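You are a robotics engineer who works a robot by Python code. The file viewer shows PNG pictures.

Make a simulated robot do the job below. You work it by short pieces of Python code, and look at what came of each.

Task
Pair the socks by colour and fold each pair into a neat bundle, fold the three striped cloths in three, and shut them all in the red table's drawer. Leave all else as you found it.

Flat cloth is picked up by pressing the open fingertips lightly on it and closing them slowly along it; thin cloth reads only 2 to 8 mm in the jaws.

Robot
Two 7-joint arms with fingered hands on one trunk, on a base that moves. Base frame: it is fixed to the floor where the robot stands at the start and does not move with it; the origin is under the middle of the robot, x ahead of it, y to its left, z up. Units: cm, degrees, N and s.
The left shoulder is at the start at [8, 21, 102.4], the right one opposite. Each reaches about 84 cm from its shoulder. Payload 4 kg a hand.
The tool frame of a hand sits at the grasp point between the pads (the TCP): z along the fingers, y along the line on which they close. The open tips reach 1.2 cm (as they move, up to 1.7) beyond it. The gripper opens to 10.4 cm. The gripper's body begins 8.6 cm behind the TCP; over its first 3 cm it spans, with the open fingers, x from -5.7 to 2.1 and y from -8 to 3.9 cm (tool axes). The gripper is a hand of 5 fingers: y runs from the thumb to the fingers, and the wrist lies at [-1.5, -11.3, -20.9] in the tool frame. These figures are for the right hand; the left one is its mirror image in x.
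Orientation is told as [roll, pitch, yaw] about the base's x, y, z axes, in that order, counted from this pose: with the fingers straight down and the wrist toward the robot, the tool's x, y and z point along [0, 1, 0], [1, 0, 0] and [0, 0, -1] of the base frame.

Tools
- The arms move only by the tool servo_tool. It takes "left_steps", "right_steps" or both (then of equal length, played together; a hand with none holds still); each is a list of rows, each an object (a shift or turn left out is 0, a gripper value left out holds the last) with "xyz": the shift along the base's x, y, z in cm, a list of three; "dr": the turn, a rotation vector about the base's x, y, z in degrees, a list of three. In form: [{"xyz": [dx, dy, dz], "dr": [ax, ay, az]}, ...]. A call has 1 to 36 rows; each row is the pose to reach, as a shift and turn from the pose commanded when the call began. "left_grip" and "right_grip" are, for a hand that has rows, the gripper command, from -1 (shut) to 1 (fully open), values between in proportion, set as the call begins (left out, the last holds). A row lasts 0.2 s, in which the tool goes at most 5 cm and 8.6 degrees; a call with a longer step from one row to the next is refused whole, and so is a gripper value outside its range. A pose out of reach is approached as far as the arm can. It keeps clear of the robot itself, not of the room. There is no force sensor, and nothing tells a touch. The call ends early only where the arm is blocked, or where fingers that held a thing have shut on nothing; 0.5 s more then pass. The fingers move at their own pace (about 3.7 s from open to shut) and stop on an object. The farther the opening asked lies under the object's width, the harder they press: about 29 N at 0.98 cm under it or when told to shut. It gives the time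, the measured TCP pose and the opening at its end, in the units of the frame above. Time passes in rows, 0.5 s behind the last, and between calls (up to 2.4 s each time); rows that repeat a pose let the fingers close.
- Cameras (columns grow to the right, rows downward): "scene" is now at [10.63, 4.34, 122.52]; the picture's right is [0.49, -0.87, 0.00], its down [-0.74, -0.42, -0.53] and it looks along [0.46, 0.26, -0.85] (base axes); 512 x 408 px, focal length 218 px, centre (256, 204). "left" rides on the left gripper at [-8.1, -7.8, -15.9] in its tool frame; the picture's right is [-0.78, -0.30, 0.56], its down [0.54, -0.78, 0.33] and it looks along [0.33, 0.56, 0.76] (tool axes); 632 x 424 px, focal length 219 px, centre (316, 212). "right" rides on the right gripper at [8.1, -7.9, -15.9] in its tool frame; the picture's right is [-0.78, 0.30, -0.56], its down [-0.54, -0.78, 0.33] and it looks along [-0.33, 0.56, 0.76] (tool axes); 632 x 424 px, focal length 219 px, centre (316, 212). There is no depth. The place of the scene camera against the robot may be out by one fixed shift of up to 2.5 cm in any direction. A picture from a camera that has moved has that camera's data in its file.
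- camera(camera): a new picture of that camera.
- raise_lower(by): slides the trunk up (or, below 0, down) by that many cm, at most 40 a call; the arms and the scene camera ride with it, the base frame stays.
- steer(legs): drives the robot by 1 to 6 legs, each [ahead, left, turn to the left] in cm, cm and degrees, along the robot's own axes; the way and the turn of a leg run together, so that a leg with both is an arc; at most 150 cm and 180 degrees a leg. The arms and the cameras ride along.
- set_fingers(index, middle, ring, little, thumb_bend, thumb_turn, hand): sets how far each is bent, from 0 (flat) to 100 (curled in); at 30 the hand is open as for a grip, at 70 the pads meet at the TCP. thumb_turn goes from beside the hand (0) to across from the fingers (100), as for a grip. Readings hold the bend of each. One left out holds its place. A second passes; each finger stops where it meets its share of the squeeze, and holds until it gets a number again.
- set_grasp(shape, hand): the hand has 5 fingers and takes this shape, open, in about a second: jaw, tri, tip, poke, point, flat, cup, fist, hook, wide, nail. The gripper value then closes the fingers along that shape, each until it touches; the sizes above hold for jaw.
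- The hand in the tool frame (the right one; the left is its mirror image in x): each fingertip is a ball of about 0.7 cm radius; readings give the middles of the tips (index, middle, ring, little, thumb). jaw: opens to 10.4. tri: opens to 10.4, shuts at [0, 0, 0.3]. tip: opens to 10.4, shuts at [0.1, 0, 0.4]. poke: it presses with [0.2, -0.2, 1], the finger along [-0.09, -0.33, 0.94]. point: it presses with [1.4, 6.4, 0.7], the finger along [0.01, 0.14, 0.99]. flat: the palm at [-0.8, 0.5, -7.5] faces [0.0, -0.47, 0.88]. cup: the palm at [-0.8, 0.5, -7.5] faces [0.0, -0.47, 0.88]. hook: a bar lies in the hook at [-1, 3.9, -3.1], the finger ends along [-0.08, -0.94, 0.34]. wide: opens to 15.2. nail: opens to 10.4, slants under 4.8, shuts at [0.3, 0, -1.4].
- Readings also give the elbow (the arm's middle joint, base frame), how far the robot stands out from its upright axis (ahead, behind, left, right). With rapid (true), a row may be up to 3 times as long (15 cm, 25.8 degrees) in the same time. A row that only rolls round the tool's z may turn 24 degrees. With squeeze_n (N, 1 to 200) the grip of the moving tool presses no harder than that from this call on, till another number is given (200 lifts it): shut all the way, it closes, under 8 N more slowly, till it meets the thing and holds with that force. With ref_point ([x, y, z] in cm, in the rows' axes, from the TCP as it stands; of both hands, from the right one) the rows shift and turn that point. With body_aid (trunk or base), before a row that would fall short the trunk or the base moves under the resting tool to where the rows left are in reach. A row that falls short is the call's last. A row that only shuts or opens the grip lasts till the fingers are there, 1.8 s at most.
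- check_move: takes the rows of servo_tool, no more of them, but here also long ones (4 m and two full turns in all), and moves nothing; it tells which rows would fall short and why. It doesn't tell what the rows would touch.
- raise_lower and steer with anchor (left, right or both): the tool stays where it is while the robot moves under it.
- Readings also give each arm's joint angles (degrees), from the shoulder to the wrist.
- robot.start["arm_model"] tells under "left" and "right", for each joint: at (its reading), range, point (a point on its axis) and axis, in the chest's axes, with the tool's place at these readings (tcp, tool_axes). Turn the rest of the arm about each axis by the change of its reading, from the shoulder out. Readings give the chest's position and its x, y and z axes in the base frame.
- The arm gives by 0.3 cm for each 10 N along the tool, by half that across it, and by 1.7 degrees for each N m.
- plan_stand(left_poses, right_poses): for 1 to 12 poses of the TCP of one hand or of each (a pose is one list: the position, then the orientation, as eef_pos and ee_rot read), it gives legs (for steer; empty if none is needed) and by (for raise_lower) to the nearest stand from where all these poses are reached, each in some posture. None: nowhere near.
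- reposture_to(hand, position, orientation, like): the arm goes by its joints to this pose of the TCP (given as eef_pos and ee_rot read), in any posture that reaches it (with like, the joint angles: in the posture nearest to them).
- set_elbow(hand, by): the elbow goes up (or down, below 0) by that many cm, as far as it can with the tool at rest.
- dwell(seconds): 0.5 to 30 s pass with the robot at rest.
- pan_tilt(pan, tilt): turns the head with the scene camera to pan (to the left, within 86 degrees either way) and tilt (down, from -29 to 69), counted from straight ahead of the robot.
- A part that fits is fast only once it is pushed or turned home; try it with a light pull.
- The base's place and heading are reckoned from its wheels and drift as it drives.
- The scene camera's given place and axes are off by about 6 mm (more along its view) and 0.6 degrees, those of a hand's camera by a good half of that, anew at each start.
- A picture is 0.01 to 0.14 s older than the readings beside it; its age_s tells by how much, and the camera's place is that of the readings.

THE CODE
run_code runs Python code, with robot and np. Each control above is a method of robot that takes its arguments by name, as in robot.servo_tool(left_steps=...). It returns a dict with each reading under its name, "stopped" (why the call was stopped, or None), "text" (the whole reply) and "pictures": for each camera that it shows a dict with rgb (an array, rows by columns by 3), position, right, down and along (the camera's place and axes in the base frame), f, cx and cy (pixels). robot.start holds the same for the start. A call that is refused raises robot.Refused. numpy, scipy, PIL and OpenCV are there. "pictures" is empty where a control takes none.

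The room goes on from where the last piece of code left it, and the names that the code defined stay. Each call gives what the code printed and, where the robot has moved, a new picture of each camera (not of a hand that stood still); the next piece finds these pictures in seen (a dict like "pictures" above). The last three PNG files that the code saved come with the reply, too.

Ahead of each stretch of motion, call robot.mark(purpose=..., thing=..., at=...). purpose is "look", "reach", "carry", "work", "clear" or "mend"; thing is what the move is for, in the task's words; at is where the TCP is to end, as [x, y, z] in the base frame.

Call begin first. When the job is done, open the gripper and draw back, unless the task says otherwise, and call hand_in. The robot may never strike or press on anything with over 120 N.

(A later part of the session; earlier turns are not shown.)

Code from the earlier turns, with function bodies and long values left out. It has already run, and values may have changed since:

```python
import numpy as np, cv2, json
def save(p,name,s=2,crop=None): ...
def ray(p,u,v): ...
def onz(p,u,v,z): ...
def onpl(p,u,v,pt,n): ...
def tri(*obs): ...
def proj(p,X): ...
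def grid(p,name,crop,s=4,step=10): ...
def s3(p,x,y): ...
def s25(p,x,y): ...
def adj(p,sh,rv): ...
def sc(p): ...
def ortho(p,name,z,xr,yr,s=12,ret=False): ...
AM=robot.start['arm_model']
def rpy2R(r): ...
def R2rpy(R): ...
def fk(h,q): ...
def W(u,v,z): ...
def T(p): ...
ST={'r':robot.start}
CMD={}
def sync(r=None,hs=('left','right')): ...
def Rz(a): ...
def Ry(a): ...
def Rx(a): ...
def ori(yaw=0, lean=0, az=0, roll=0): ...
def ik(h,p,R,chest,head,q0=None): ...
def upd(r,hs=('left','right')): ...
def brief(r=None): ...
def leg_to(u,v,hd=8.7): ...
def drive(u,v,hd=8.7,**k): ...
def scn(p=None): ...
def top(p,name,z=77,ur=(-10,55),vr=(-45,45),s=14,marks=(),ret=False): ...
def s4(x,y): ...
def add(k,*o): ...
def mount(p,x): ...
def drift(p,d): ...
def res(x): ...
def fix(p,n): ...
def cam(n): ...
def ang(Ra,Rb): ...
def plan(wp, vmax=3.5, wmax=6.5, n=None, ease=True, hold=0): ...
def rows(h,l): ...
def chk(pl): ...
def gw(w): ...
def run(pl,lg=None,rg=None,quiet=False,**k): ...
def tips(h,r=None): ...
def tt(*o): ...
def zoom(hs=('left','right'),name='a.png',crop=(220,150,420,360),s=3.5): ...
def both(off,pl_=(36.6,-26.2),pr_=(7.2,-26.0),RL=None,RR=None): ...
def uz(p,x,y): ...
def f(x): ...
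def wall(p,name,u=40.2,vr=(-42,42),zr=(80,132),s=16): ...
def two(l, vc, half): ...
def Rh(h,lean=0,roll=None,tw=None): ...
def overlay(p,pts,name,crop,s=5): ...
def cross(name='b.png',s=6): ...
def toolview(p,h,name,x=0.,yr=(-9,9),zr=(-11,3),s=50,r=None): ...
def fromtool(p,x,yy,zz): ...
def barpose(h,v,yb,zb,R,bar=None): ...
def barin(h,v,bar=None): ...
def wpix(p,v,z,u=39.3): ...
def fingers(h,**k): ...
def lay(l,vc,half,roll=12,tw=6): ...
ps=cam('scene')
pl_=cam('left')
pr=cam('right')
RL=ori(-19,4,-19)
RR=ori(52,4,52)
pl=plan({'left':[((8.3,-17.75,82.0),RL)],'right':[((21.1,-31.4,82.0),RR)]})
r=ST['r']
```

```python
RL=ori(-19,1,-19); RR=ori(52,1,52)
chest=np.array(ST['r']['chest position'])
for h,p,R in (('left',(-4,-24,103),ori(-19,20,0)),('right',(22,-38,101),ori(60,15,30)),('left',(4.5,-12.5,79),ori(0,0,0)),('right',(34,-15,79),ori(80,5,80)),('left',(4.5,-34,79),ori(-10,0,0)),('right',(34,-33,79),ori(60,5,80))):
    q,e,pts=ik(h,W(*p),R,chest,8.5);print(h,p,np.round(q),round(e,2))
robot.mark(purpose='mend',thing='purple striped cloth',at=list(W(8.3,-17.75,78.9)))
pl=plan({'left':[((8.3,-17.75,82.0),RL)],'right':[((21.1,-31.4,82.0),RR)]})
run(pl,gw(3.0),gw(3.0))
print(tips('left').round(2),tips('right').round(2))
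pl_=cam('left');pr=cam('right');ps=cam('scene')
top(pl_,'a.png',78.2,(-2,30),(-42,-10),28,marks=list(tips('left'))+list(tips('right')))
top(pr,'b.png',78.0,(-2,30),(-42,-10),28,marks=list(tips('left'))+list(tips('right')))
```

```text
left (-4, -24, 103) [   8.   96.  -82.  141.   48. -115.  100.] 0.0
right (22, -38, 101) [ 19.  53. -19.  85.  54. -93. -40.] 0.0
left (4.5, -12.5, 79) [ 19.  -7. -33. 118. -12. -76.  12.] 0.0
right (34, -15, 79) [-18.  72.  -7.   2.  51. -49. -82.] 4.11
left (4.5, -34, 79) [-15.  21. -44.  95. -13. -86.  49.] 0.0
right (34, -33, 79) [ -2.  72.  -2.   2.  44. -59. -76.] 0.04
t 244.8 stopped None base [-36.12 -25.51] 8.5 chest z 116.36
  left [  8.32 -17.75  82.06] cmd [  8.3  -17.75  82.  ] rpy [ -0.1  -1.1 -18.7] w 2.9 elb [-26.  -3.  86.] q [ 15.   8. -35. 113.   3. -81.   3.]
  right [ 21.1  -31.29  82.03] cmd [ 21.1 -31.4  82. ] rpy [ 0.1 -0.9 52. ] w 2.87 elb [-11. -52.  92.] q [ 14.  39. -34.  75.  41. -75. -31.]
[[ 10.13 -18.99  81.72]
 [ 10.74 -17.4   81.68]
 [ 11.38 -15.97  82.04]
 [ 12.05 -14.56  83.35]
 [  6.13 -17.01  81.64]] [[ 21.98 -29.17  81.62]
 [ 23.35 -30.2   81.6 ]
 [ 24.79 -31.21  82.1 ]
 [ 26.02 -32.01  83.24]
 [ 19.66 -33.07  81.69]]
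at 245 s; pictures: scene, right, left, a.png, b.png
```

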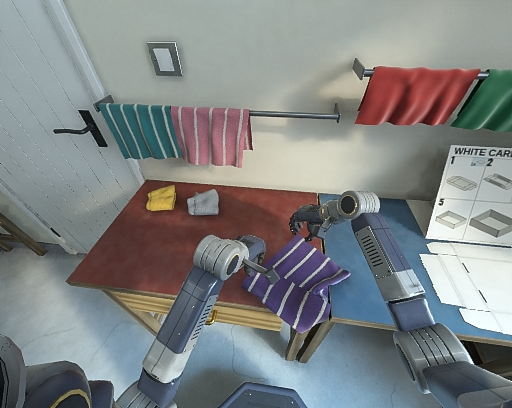

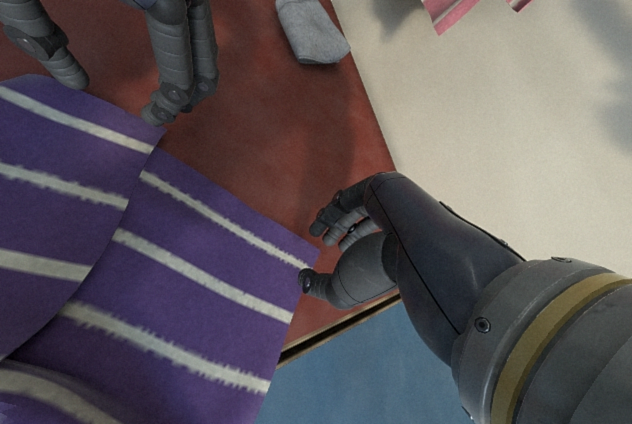

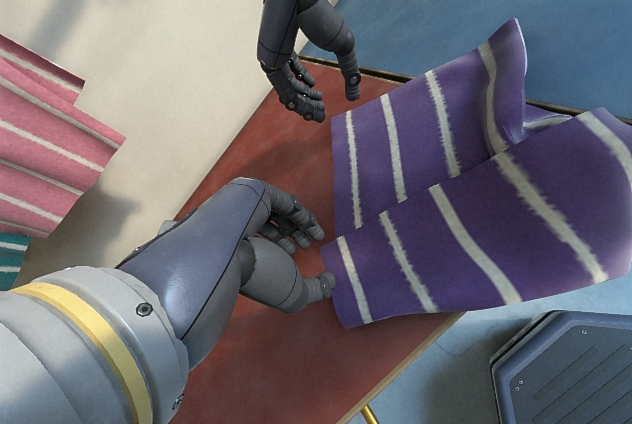

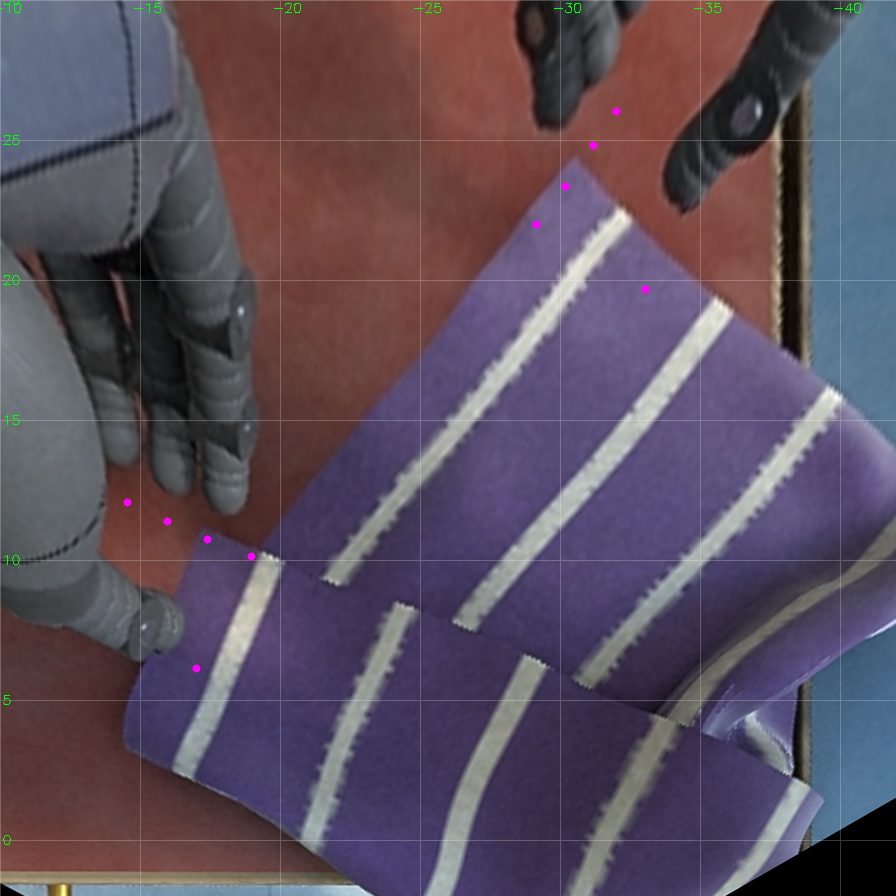

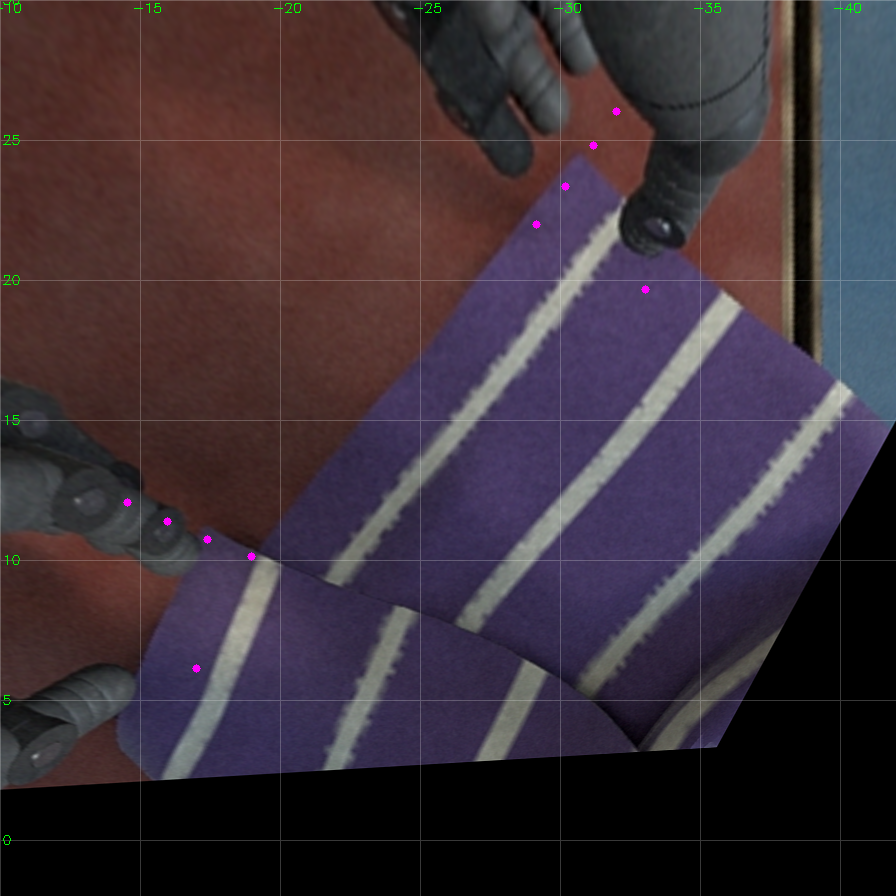

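```python
pl=plan({'left':[((8.25,-17.6,78.8),RL)],'right':[((21.15,-31.4,78.8),RR)]},vmax=1.2,hold=1)
run(pl)
print(tips('left').round(2),tips('right').round(2))
pl=plan({'left':[(None,None)],'right':[(None,None)]},n=8,ease=False)
r=run(pl,-1,-1)
print(r['left_bend'],r['right_bend'],tips('left').round(2),tips('right').round(2))
zoom()
```

```text
t 246.5 stopped None base [-36.12 -25.51] 8.5 chest z 116.37
  left [  8.27 -17.54  79.34] cmd [  8.25 -17.6   78.8 ] rpy [  0.   -1.1 -18.6] w 3.1 elb [-28.  -3.  86.] q [ 16.   5. -34. 110.   2. -75.   1.]
  right [ 21.11 -31.29  79.28] cmd [ 21.15 -31.4   78.8 ] rpy [-0.1 -1.  52. ] w 3.14 elb [-12. -52.  92.] q [ 14.  37. -34.  72.  41. -71. -34.]
[[ 10.19 -18.77  78.94]
 [ 10.69 -17.19  78.96]
 [ 11.33 -15.76  79.32]
 [ 11.99 -14.34  80.64]
 [  6.08 -16.81  78.92]] [[ 21.99 -29.17  78.87]
 [ 23.34 -30.28  79.03]
 [ 24.8  -31.21  79.37]
 [ 26.03 -32.01  80.51]
 [ 19.67 -33.07  78.94]]
t 249.6 stopped None base [-36.12 -25.51] 8.5 chest z 116.36
  left [  8.3  -17.56  79.27] cmd [  8.25 -17.6   78.8 ] rpy [  0.   -1.4 -18.6] w 0.0 elb [-28.  -3.  86.] q [ 16.   4. -34. 110.   2. -75.   1.]
  right [ 21.13 -31.34  79.26] cmd [ 21.15 -31.4   78.8 ] rpy [-0.1 -1.1 52. ] w 0.0 elb [-12. -52.  92.] q [ 14.  37. -34.  72.  41. -71. -34.]
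[71.0, 72.0, 72.0, 72.0, 66.0, 100.0] [70.0, 72.0, 72.0, 72.0, 69.0, 100.0] [[  8.13 -18.23  78.89]
 [  8.51 -16.62  78.94]
 [  9.2  -15.02  79.27]
 [  9.82 -13.55  80.54]
 [  7.43 -17.09  79.05]] [[ 20.87 -30.77  78.89]
 [ 22.11 -31.98  79.01]
 [ 23.35 -33.05  79.27]
 [ 24.54 -33.78  80.53]
 [ 20.65 -31.99  78.93]]
at 250 s; pictures: scene, right, left, a.png
```

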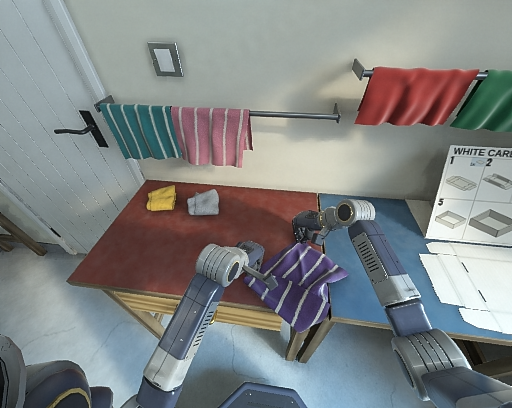

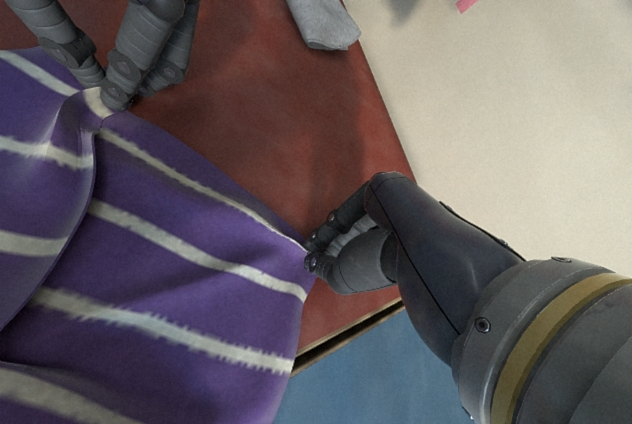

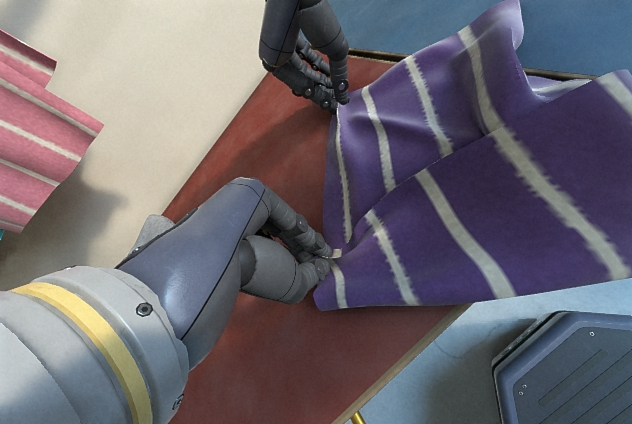

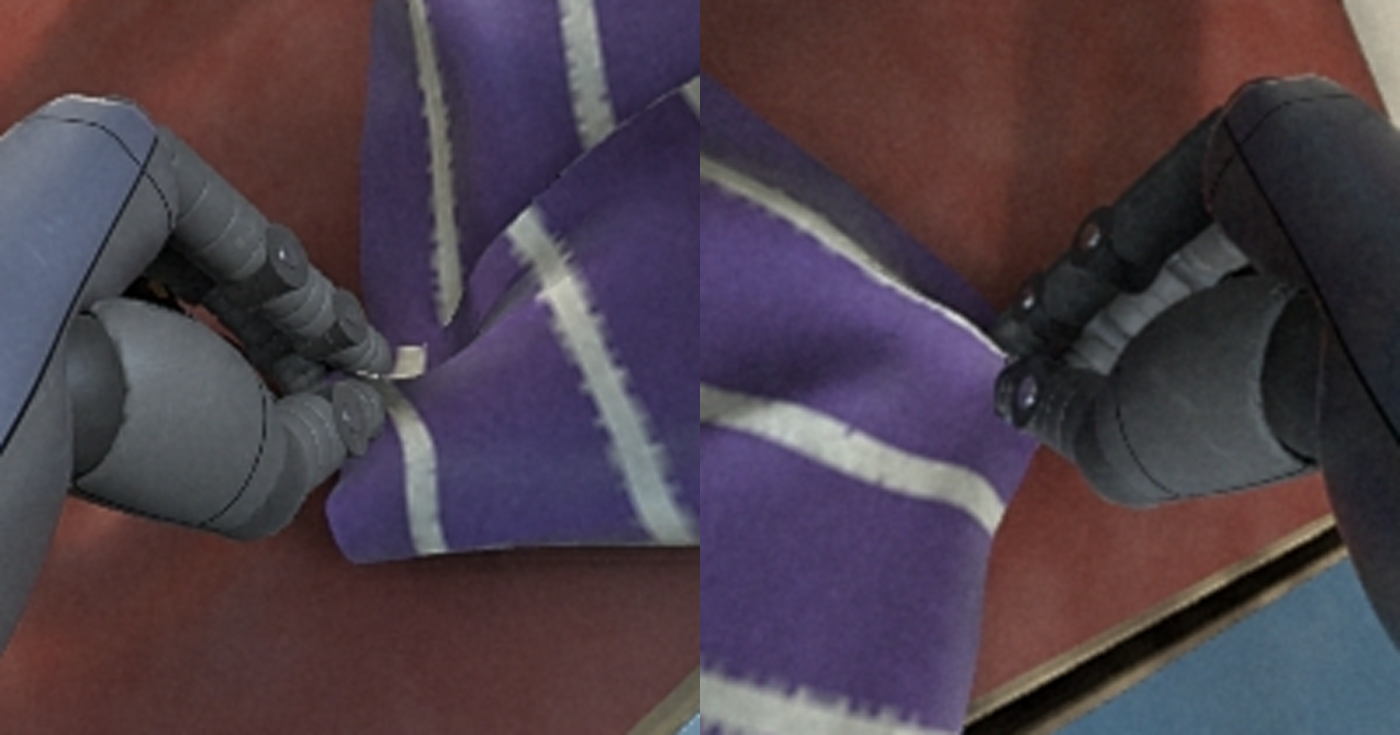

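```python
r=ST['r'];print(r['trunk travel left (down, up)'],r['chest position'],T(np.array(r['chest position'])),r['stands out'])
chest=np.array(r['chest position'])
for h in ('left','right'):
    print(h,AM[h]['range'], T(ik(h,CMD[h][0],CMD[h][1],chest,8.5)[2][0]))
for dz in (0,8):
  print('dz',dz)
  for h,p,R in (('left',(2,-28,102),ori(-30,25,-30)),('left',(2,-28,102),ori(-30,45,-40)),('left',(0,-24,102),ori(-40,45,-50)),('right',(28,-42,100),ori(45,25,20)),('left',(4.5,-12.5,79.3),ori(-10,0,0)),('right',(33,-15,79.3),ori(45,20,30)),('right',(33,-15,79.3),ori(55,25,30)),('right',(33,-15,79.3),ori(30,15,30))):
    q,e,pts=ik(h,W(*p),R,chest+[0,0,dz],8.5);print(h,p,np.round(q),round(e,2),T(pts[3]).round())
```

```text
[-53.9, 30.1] [13.52, -5.58, 116.36] [-35.97 -25.63 116.36] [63.0, 27.0, 29.0, 33.0]
left [[-107.0, 107.0], [-66.0, 124.0], [-147.0, 147.0], [2.0, 147.0], [-164.0, 164.0], [-115.0, 115.0], [-172.0, 172.0]] [-28.05  -4.77 123.4 ]
right [[-107.0, 107.0], [-66.0, 124.0], [-147.0, 147.0], [2.0, 147.0], [-164.0, 164.0], [-115.0, 115.0], [-172.0, 172.0]] [-28.2  -46.77 123.36]
dz 0
left (2, -28, 102) [ -6.  26. -38. 136.  -2. -97.  19.] 0.0 [-16.  -5.  89.]
left (2, -28, 102) [  8.  -9. -41. 140.  -0. -51.   1.] 0.0 [-34.  -4.  87.]
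left (0, -24, 102) [ 18. -13. -24. 143.  42. -63. -28.] 0.0 [-37.  -7.  88.]
right (28, -42, 100) [ 24.  49. -23.  83.  51. -73. -38.] 0.0 [ -9. -56.  95.]
left (4.5, -12.5, 79.3) [ 20.  -6. -29. 118.  -2. -76.  -2.] 0.0 [-33.  -6.  87.]
right (33, -15, 79.3) [-13.  53. -30.  33.  44. -29. -31.] 0.0 [ -6. -43.  97.]
right (33, -15, 79.3) [-13.  52. -25.  32.  60. -29. -59.] 0.0 [ -6. -43.  97.]
right (33, -15, 79.3) [-16.  54. -30.  34.  21. -33.   4.] 0.0 [ -5. -41.  98.]
dz 8
left (2, -28, 102) [  5.   0. -46. 132. -10. -71.   9.] 0.0 [-29.  -3.  94.]
left (2, -28, 102) [ -2. -24. -26. 130.  14. -28. -17.] 0.0 [-42.  -3.  98.]
left (0, -24, 102) [ 15. -28. -16. 133.  58. -52. -55.] 0.0 [-43.  -8.  99.]
right (28, -42, 100) [ 25.  40. -25.  80.  51. -65. -47.] 0.0 [-13. -55. 100.]
left (4.5, -12.5, 79.3) [ 19. -12. -25. 106.  -2. -58.  -6.] 0.0 [-36.  -7.  95.]
right (33, -15, 79.3) [-22.  59.  -8.   4.  71. -17. -79.] 0.0 [ -5. -38. 107.]
right (33, -15, 79.3) [ -20.   59.    3.    2.   80.  -23. -108.] 0.25 [ -5. -38. 107.]
right (33, -15, 79.3) [-23.  59. -31.   8.  38. -14. -11.] 0.0 [ -5. -38. 107.]
at 250 s; pictures: none, as the robot has not moved
```

```python
robot.mark(purpose='mend',thing='purple striped cloth',at=list(W(3,-29,101.5)))
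pl=plan({'left':[((7.5,-18.2,83),ori(-19,4,-19)),((4.5,-22,92),ori(-22,18,-25)),((3,-29,101.5),ori(-25,30,-30))],
         'right':[((21.5,-32,82.5),ori(52,4,45)),((24,-36.5,90.5),ori(48,14,30)),((27,-42.3,99.5),ori(45,25,20))]},vmax=2.6,hold=1)
chk(pl)
r=run(pl)
ps=cam('scene');save(ps,'s.png',3,(180,130,440,340))
```

```text
every row is in reach
left fingertips at the last pose, as now bent (base frame): [[52.6, -3.7, 101.3], [52.9, -2.1, 101.2], [53.3, -0.4, 101.4], [53.4, 1.3, 102.5], [51.8, -2.7, 100.9]]
right fingertips at the last pose, as now bent (base frame): [[78.1, -11.8, 99.2], [79.3, -13.0, 99.5], [80.4, -14.2, 100.0], [81.1, -15.1, 101.4], [77.9, -13.0, 99.0]]
t 253.0 stopped None base [-36.12 -25.51] 8.5 chest z 116.36
  left [  3.07 -29.01 101.59] cmd [  3.  -29.  101.5] rpy [ -2.8 -29.7 -24.1] w 0.0 elb [-18.  -4.  88.] q [ -3.  22. -46. 135. -12. -89.  26.]
  right [ 26.99 -42.28  99.51] cmd [ 27.  -42.3  99.5] rpy [-11.2 -22.2  47.1] w 0.0 elb [-10. -56.  94.] q [ 26.  47. -24.  86.  51. -75. -38.]
at 254 s; pictures: scene, right, left, s.png
```

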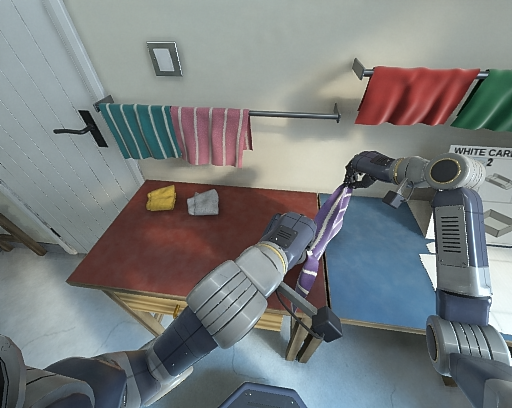

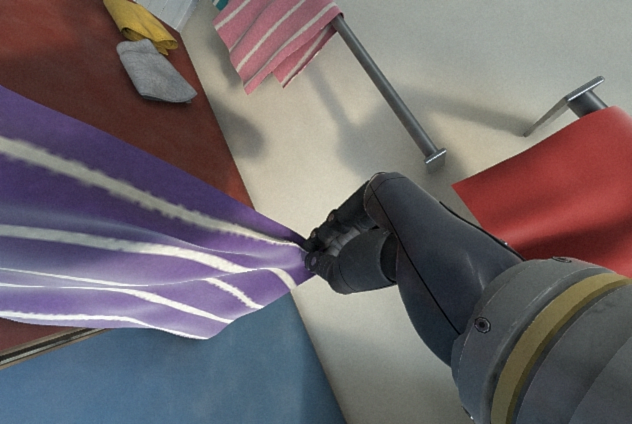

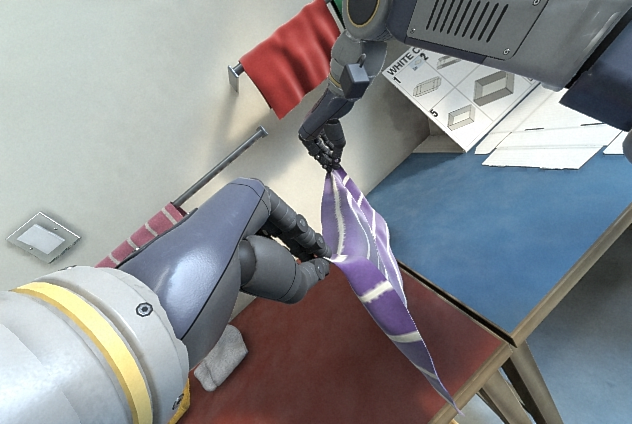

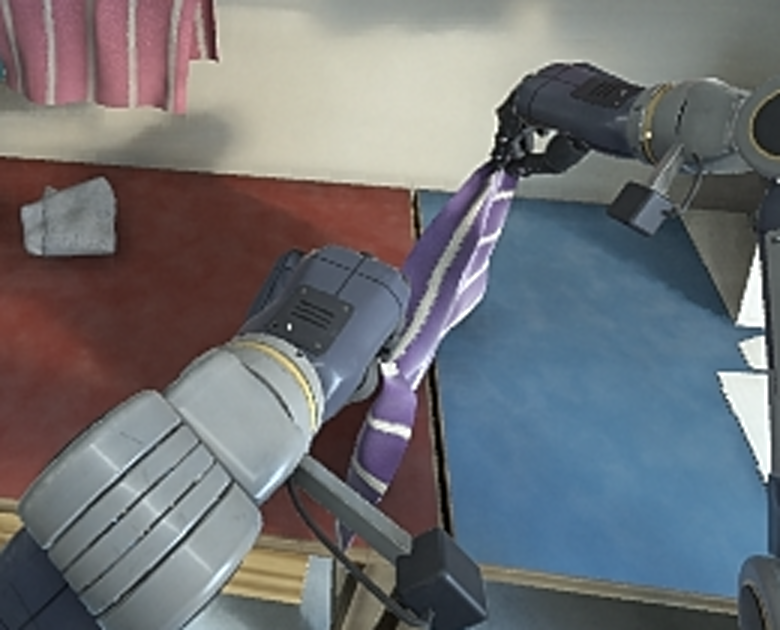

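```python
pl_=cam('left');pr=cam('right')
print(tt((pl_,459,413),(ps,294.3,312.3)))
print(tt((pr,208,339),(ps,341.5,227)), tt((pr,208,339),(pl_,390,228)))
grid(pl_,'a.png',(300,150,500,424),4);grid(pr,'b.png',(0,180,340,380),4)
```

```text
(array([ -4.78, -28.91,  85.85]), [0.24, 0.24])
(array([ 26.58, -44.84,  81.05]), [0.02, 0.02]) (array([ 28.94, -45.21,  76.68]), [0.27, 0.27])
at 255 s; pictures: a.png, b.png
```

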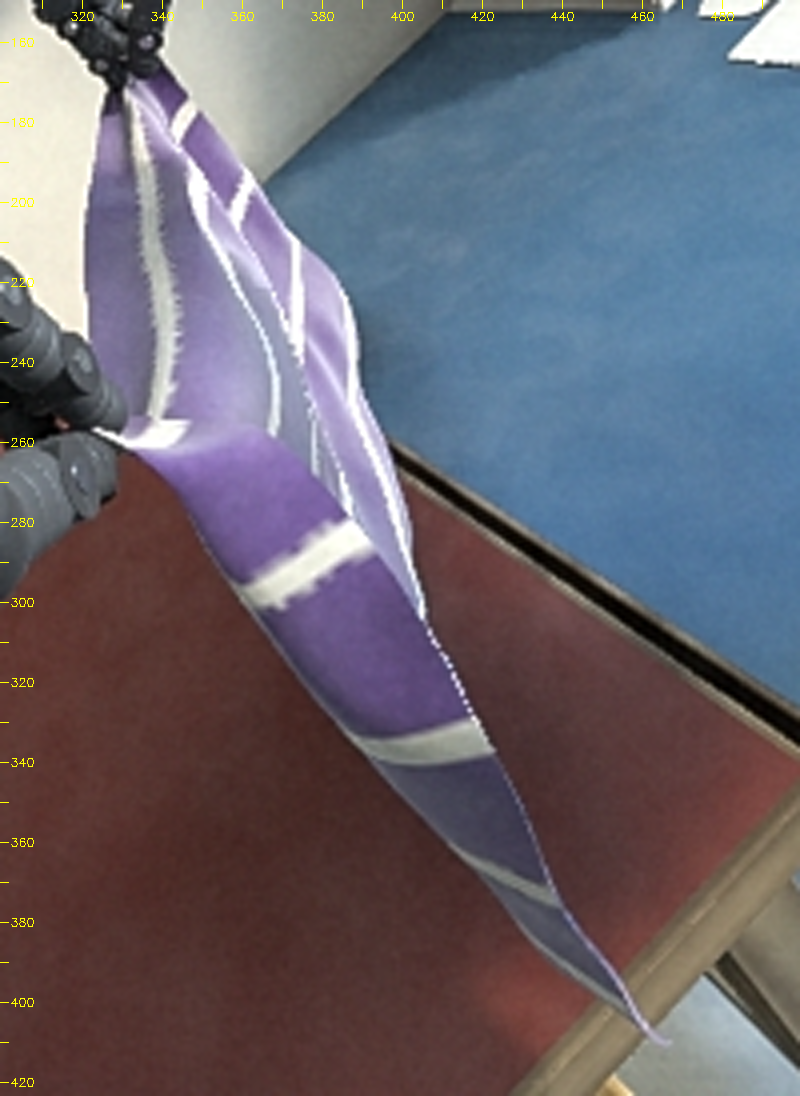

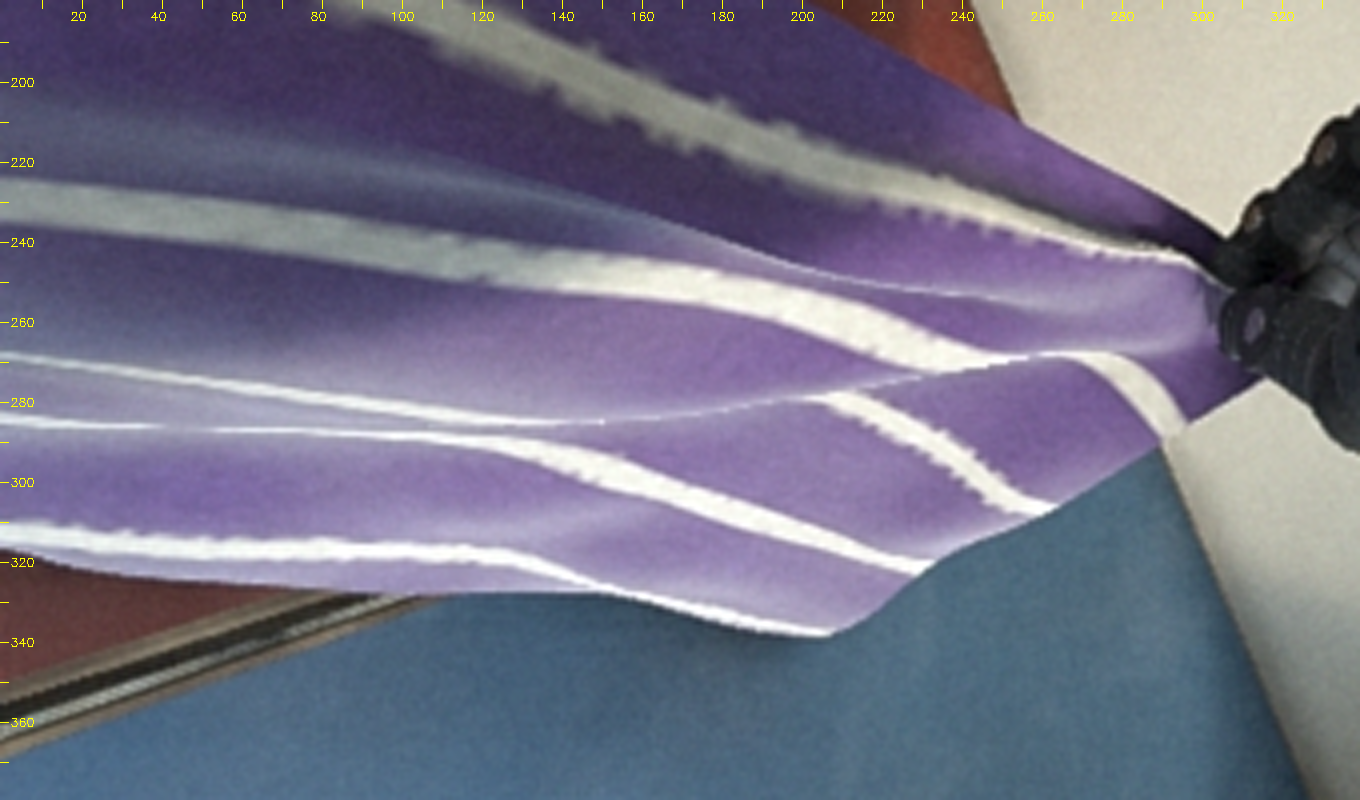

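```python
robot.mark(purpose='mend',thing='purple striped cloth',at=list(W(6.3,-13,79.8)))
pl=plan({'left':[((3.5,-35.5,101.7),ori(-15,28,-25)),((5,-32,99.6),ori(-12,26,-15)),((5.7,-27,96.3),ori(-10,22,-10))],
         'right':[((29.5,-44,99.8),ori(45,27,15)),((31.3,-39.5,97.8),ori(47,27,15)),((32.3,-33.5,94.5),ori(48,26,20))]},vmax=3.0,hold=0)
chk(pl)
r=run(pl)
ps=cam('scene');save(ps,'s.png',3,(180,130,440,340))
```

```text
every row is in reach
left fingertips at the last pose, as now bent (base frame): [[55.0, -1.2, 96.1], [55.0, 0.4, 96.0], [55.0, 2.1, 96.3], [54.8, 3.7, 97.5], [54.1, -0.5, 95.8]]
right fingertips at the last pose, as now bent (base frame): [[82.0, -2.3, 94.2], [83.2, -3.5, 94.6], [84.4, -4.6, 95.1], [85.1, -5.4, 96.6], [82.0, -3.5, 94.1]]
t 257.7 stopped None base [-36.12 -25.51] 8.5 chest z 116.37
  left [  5.74 -27.02  96.35] cmd [  5.7 -27.   96.3] rpy [  0.1 -21.9  -9.9] w 0.0 elb [-18.  -4.  88.] q [ -6.  23. -48. 125. -24. -96.  36.]
  right [ 32.25 -33.41  94.54] cmd [ 32.3 -33.5  94.5] rpy [-13.2 -22.8  50.8] w 0.0 elb [ -8. -53.  95.] q [ 14.  48. -26.  72.  47. -59. -41.]
at 258 s; pictures: scene, right, left, s.png
```

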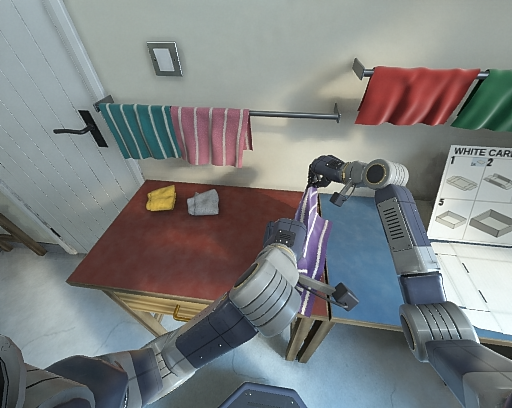

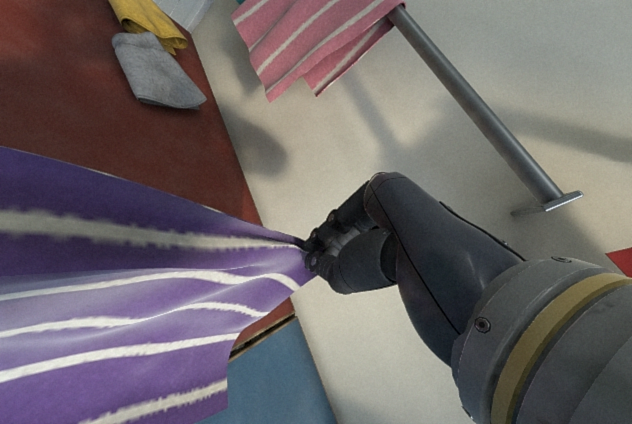

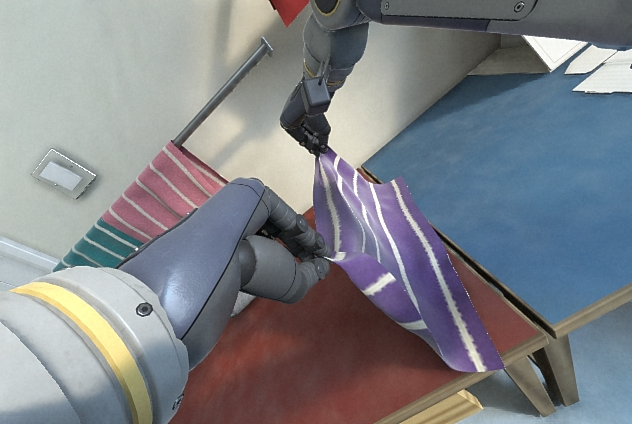

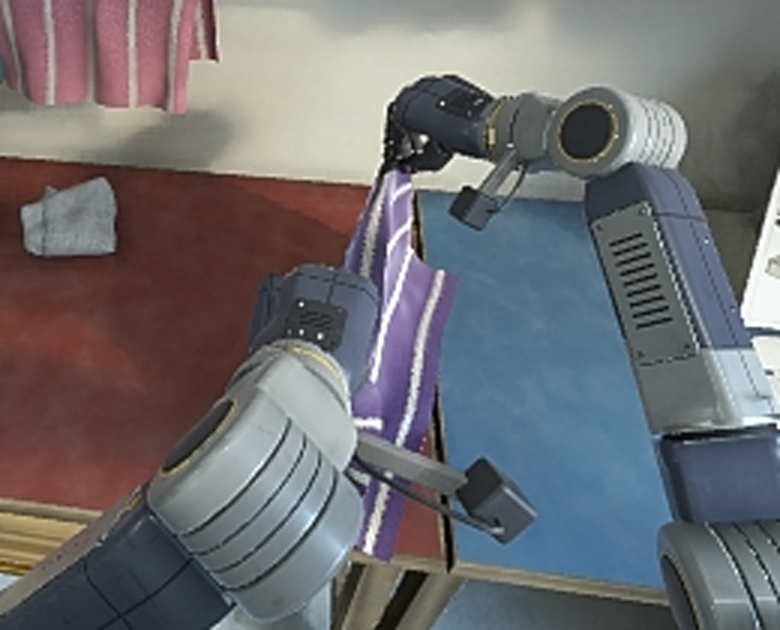

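```python
pl=plan({'left':[((6.4,-21.5,90.8),ori(-8,15,-8)),((7,-16,84.8),ori(-5,8,-5)),((7.6,-11.3,80.2),ori(-3,3,0))],
         'right':[((33.5,-26.5,89.5),ori(50,26,22)),((34.6,-20,84),ori(50,25,25)),((35.3,-14.6,80.3),ori(50,24,25))]},vmax=3.0,hold=0)
chk(pl)
r=run(pl)
ps=cam('scene');pl_=cam('left');pr=cam('right')
top(pl_,'a.png',78.2,(-5,42),(-42,-2),20);top(pr,'b.png',78.2,(-5,42),(-42,-2),20)
```

```text
every row is in reach
left fingertips at the last pose, as now bent (base frame): [[54.5, 14.5, 79.9], [54.2, 16.2, 79.9], [54.2, 17.9, 80.2], [54.1, 19.5, 81.5], [53.4, 15.2, 80.0]]
right fingertips at the last pose, as now bent (base frame): [[82.0, 16.8, 80.0], [83.4, 15.7, 80.4], [84.6, 14.7, 80.8], [85.4, 13.8, 82.2], [82.1, 15.6, 79.9]]
t 260.5 stopped None base [-36.12 -25.51] 8.5 chest z 116.4
  left [  7.64 -11.14  80.19] cmd [  7.6 -11.3  80.2] rpy [-0.1 -3.3 -2.9] w 0.0 elb [-31.  -5.  86.] q [ 20.  -3. -30. 116.  -6. -74.   6.]
  right [ 35.26 -14.46  80.32] cmd [ 35.3 -14.6  80.3] rpy [-10.8 -21.8  52.3] w 0.0 elb [ -5. -41.  98.] q [-14.  57. -27.  27.  55. -26. -49.]
at 260 s; pictures: scene, right, left, a.png, b.png
```

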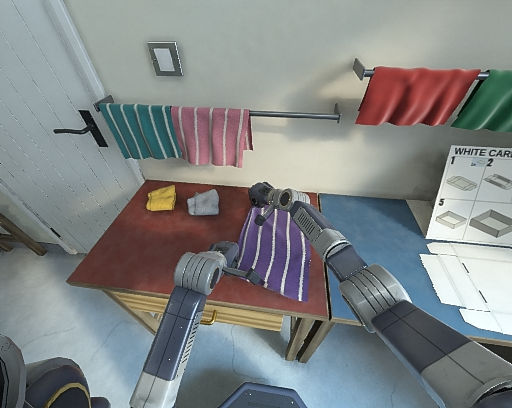

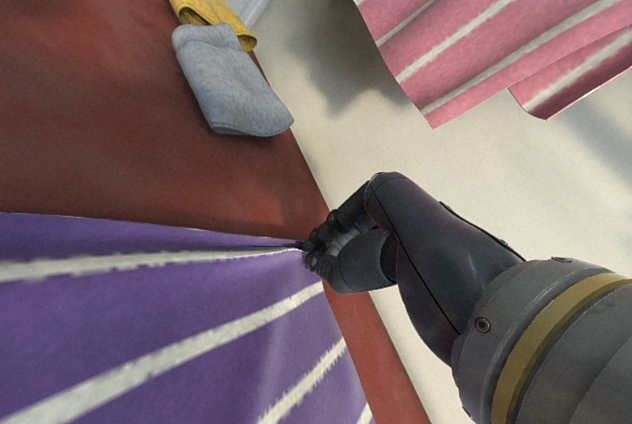

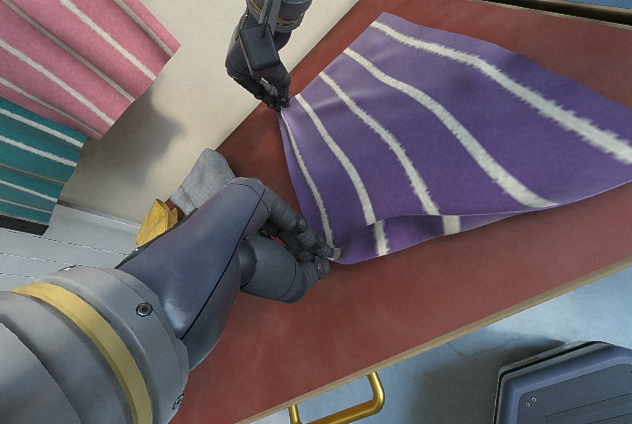

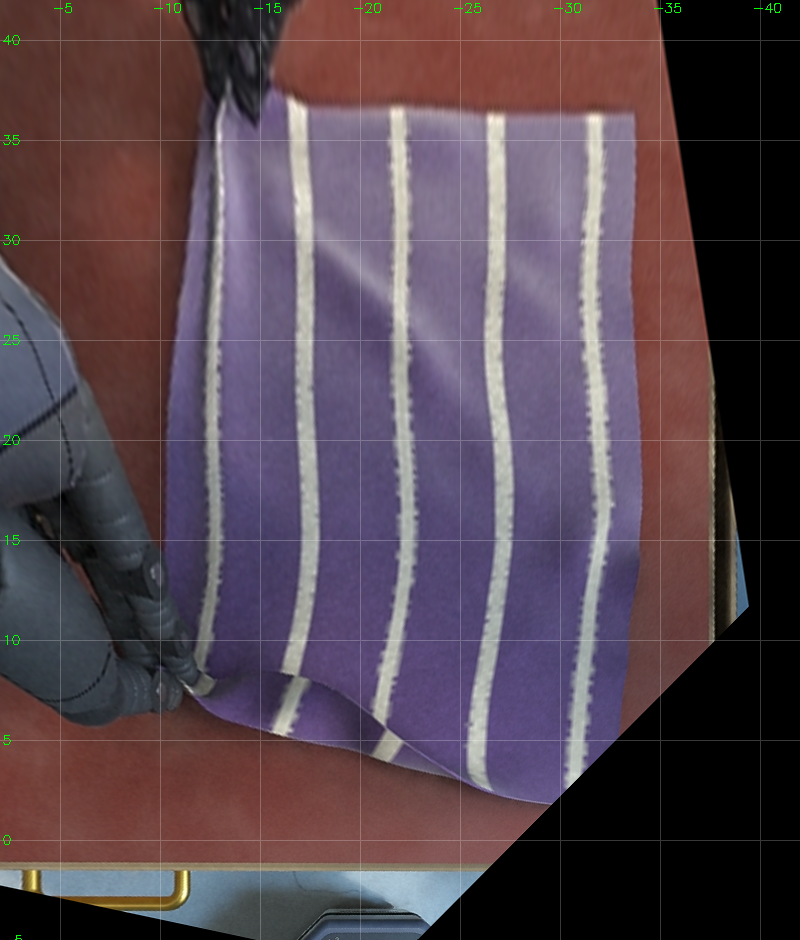

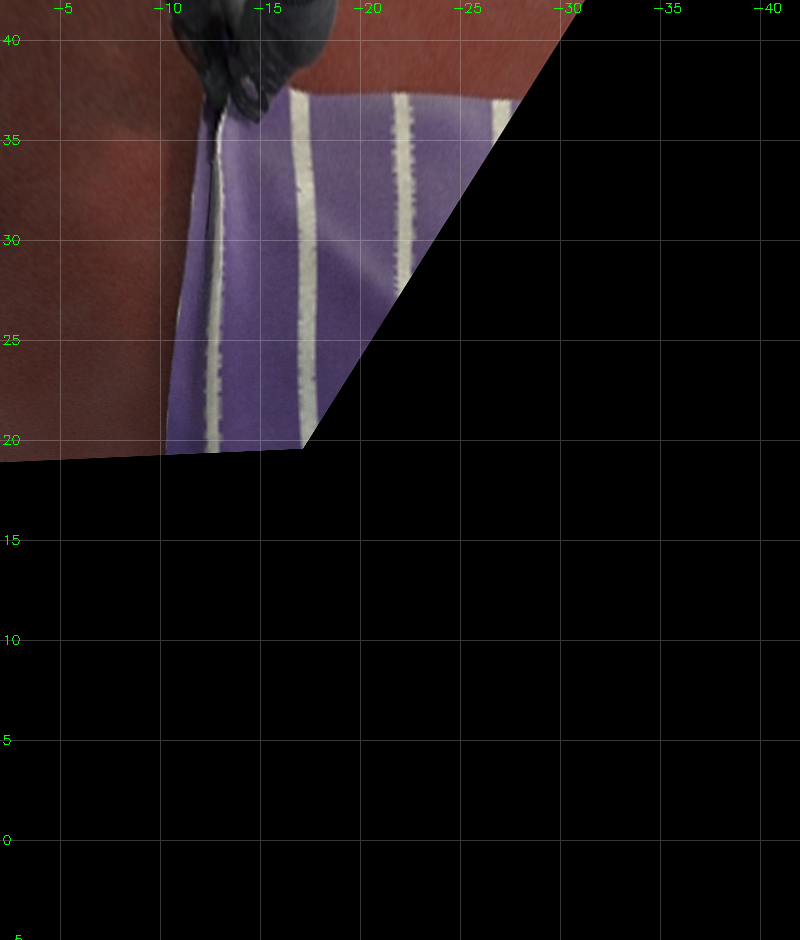

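```python
robot.mark(purpose='clear',thing='purple striped cloth',at=list(W(35,-13.5,84)))
pl=plan({'right':[((35.8,-13.7,80.5),None)]},n=4,ease=False)
run(pl,rg=gw(2.5),quiet=True)
robot.mark(purpose='reach',thing='purple striped cloth',at=list(W(4.2,-31,81.5)))
pl=plan({'right':[((35,-14,84.5),ori(48,22,25)),((22,-25,86.5),ori(28,12,20)),((8,-31,84.5),Rh('right',2,4,9)),((4.2,-31,81.8),Rh('right',1,4,8))],
 'left':[(None,None),(None,None),((7.3,-11.2,80.2),Rh('left',2,4,6)),((7.2,-11.2,80.2),Rh('left',1,4,6))]},vmax=4)
r=run(pl)
ps=cam('scene');pl_=cam('left');pr=cam('right')
print(tips('right').round(2))
top(pl_,'a.png',78.0,(-5,42),(-42,-2),20,marks=tips('right'));top(pr,'b.png',78.0,(-5,42),(-42,-2),20,marks=tips('right'))
```

```text
t 266.0 stopped None base [-36.12 -25.51] 8.5 chest z 116.36
  left [  7.23 -11.1   80.24] cmd [  7.2 -11.2  80.2] rpy [-3.8 -1.1 -6. ] w 0.0 elb [-31.  -5.  86.] q [ 22.  -1. -28. 116.   3. -77.   1.]
  right [  4.17 -30.87  81.82] cmd [  4.2 -31.   81.8] rpy [ 3.7 -0.8  8.1] w 2.51 elb [-29. -48.  86.] q [  5.   1. -33. 118.  -9. -82.  20.]
[[  6.07 -29.98  81.49]
 [  6.17 -31.74  81.4 ]
 [  6.5  -33.29  81.65]
 [  6.9  -34.71  82.84]
 [  2.12 -31.22  81.45]]
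at 266 s; pictures: scene, right, left, a.png, b.png
```

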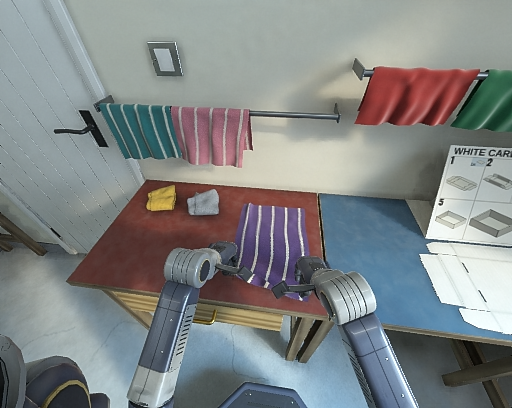

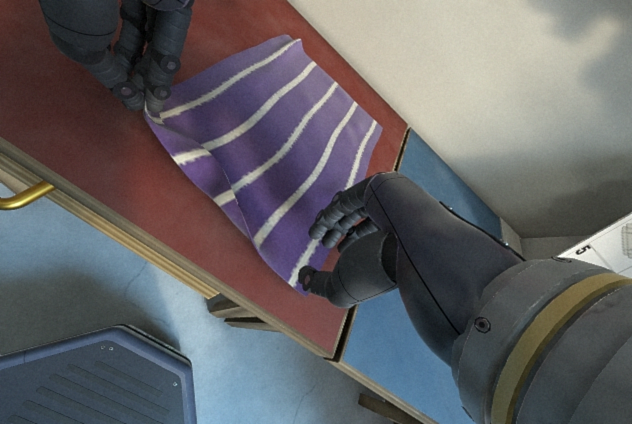

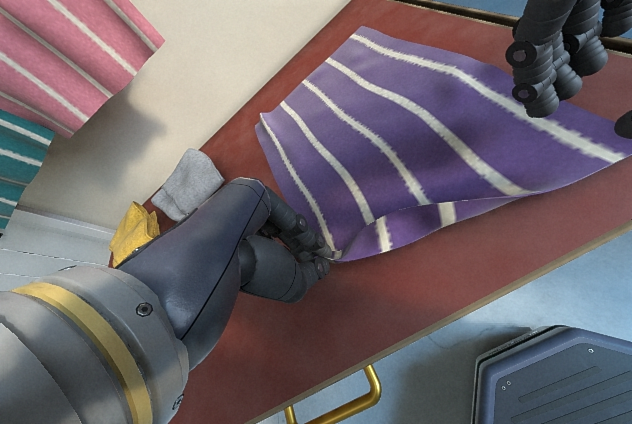

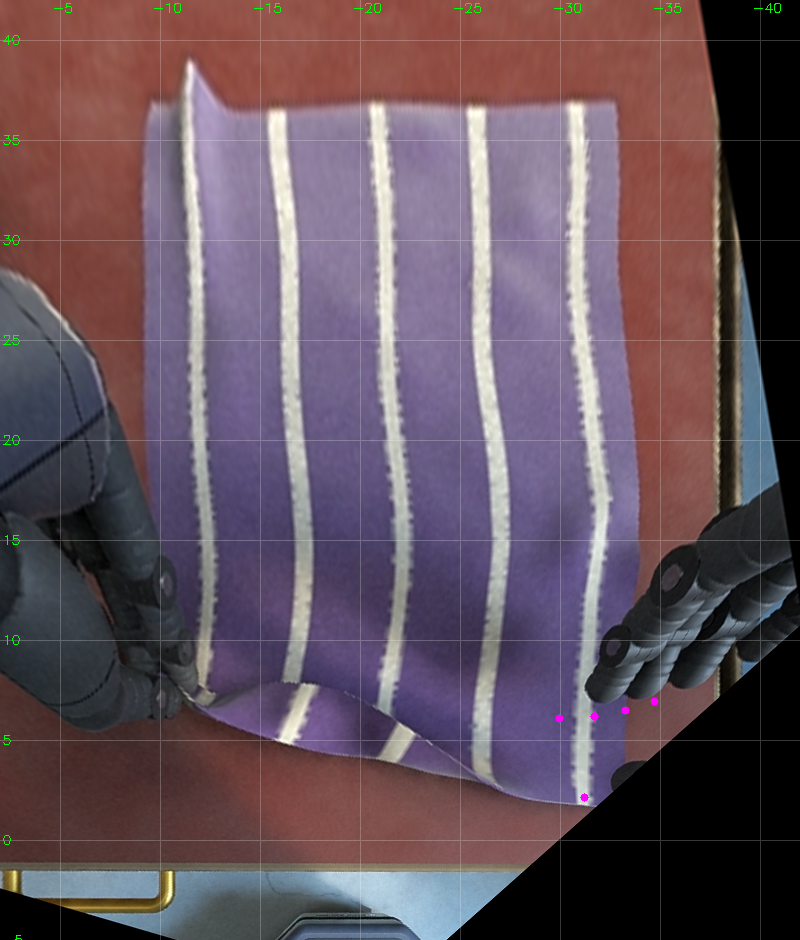

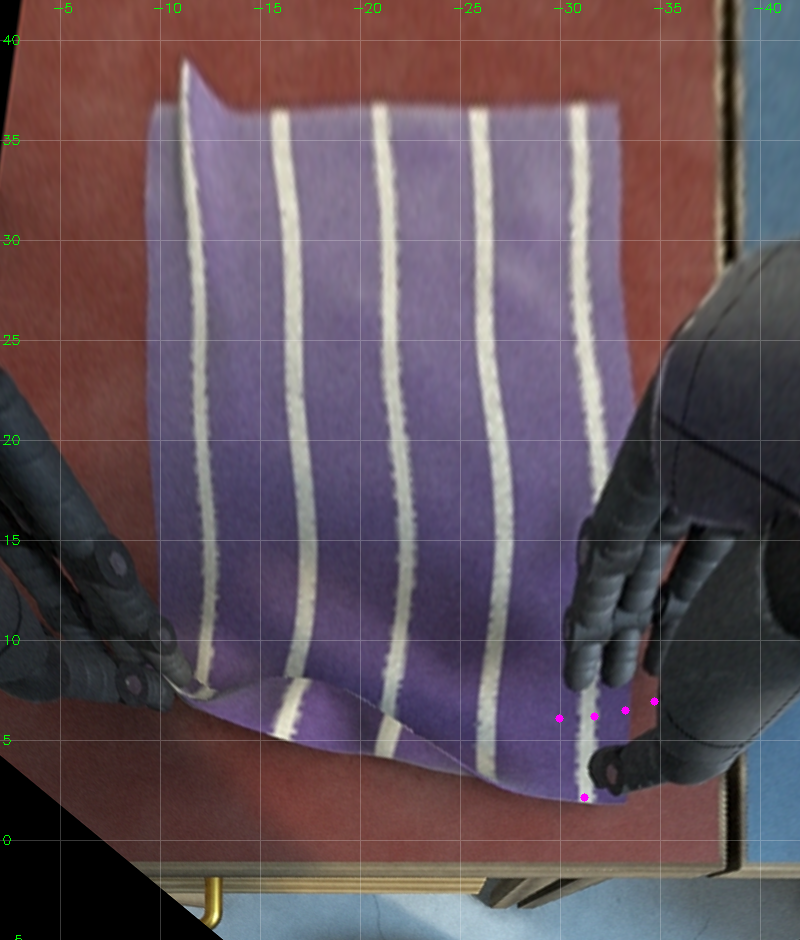

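```python
run(plan({'right':[((4.2,-31.3,79.0),None)]},vmax=1.2,hold=0))
r=run(plan({'right':[(None,None)]},n=7,ease=False),rg=-1)
print(r['right_bend'])
robot.mark(purpose='work',thing='purple striped cloth',at=list(W(18.3,-31.8,80.6)))
pl=plan({'left':[((7.4,-11.2,81.2),None),((9.5,-11.2,83.6),None),((13.3,-11.1,84.2),None),((16.5,-11.1,82.8),None),((18.2,-11.1,80.9),None)],
 'right':[((5.2,-31.3,81.2),None),((8.5,-31.4,84),None),((13,-31.5,84.6),None),((16.6,-31.6,83),None),((18.5,-31.6,80.9),None)]},vmax=2.0)
r=run(pl)
ps=cam('scene');pl_=cam('left');pr=cam('right')
top(pl_,'a.png',79.0,(-5,42),(-42,-2),20);top(pr,'b.png',79.0,(-5,42),(-42,-2),20);zoom(name='c.png',crop=(160,120,480,400),s=2.3)
```

```text
t 267.5 stopped None base [-36.12 -25.51] 8.5 chest z 116.38
  left [  7.2  -11.1   80.23] cmd [  7.2 -11.2  80.2] rpy [-3.8 -1.1 -6. ] w 0.0 elb [-31.  -5.  86.] q [ 22.  -1. -28. 116.   3. -77.   1.]
  right [  4.21 -31.15  79.31] cmd [  4.2 -31.3  79. ] rpy [ 3.7 -1.   8.1] w 2.57 elb [-31. -47.  86.] q [  5.  -3. -32. 115. -10. -75.  18.]
t 270.4 stopped None base [-36.12 -25.51] 8.5 chest z 116.37
  left [  7.21 -11.09  80.25] cmd [  7.2 -11.2  80.2] rpy [-3.8 -1.1 -6. ] w 0.0 elb [-31.  -5.  86.] q [ 22.  -1. -28. 116.   3. -77.   1.]
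  right [  4.22 -31.15  79.23] cmd [  4.2 -31.3  79. ] rpy [ 3.7 -1.1  8.1] w 0.0 elb [-31. -47.  86.] q [  6.  -3. -32. 115. -10. -75.  18.]
[70.0, 72.0, 72.0, 72.0, 70.0, 100.0]
t 273.2 stopped None base [-36.12 -25.51] 8.5 chest z 116.33
  left [ 18.27 -11.    80.89] cmd [ 18.2 -11.1  80.9] rpy [-3.9 -1.1 -6. ] w 0.0 elb [-19.  -1.  88.] q [ 17.  22. -27.  94.  10. -75.   7.]
  right [ 18.48 -31.53  80.91] cmd [ 18.5 -31.6  80.9] rpy [ 3.7 -0.8  8.1] w 0.0 elb [-17. -49.  88.] q [  5.  26. -30.  90.   4. -75.  19.]
at 273 s; pictures: scene, right, left, a.png, b.png, c.png
```

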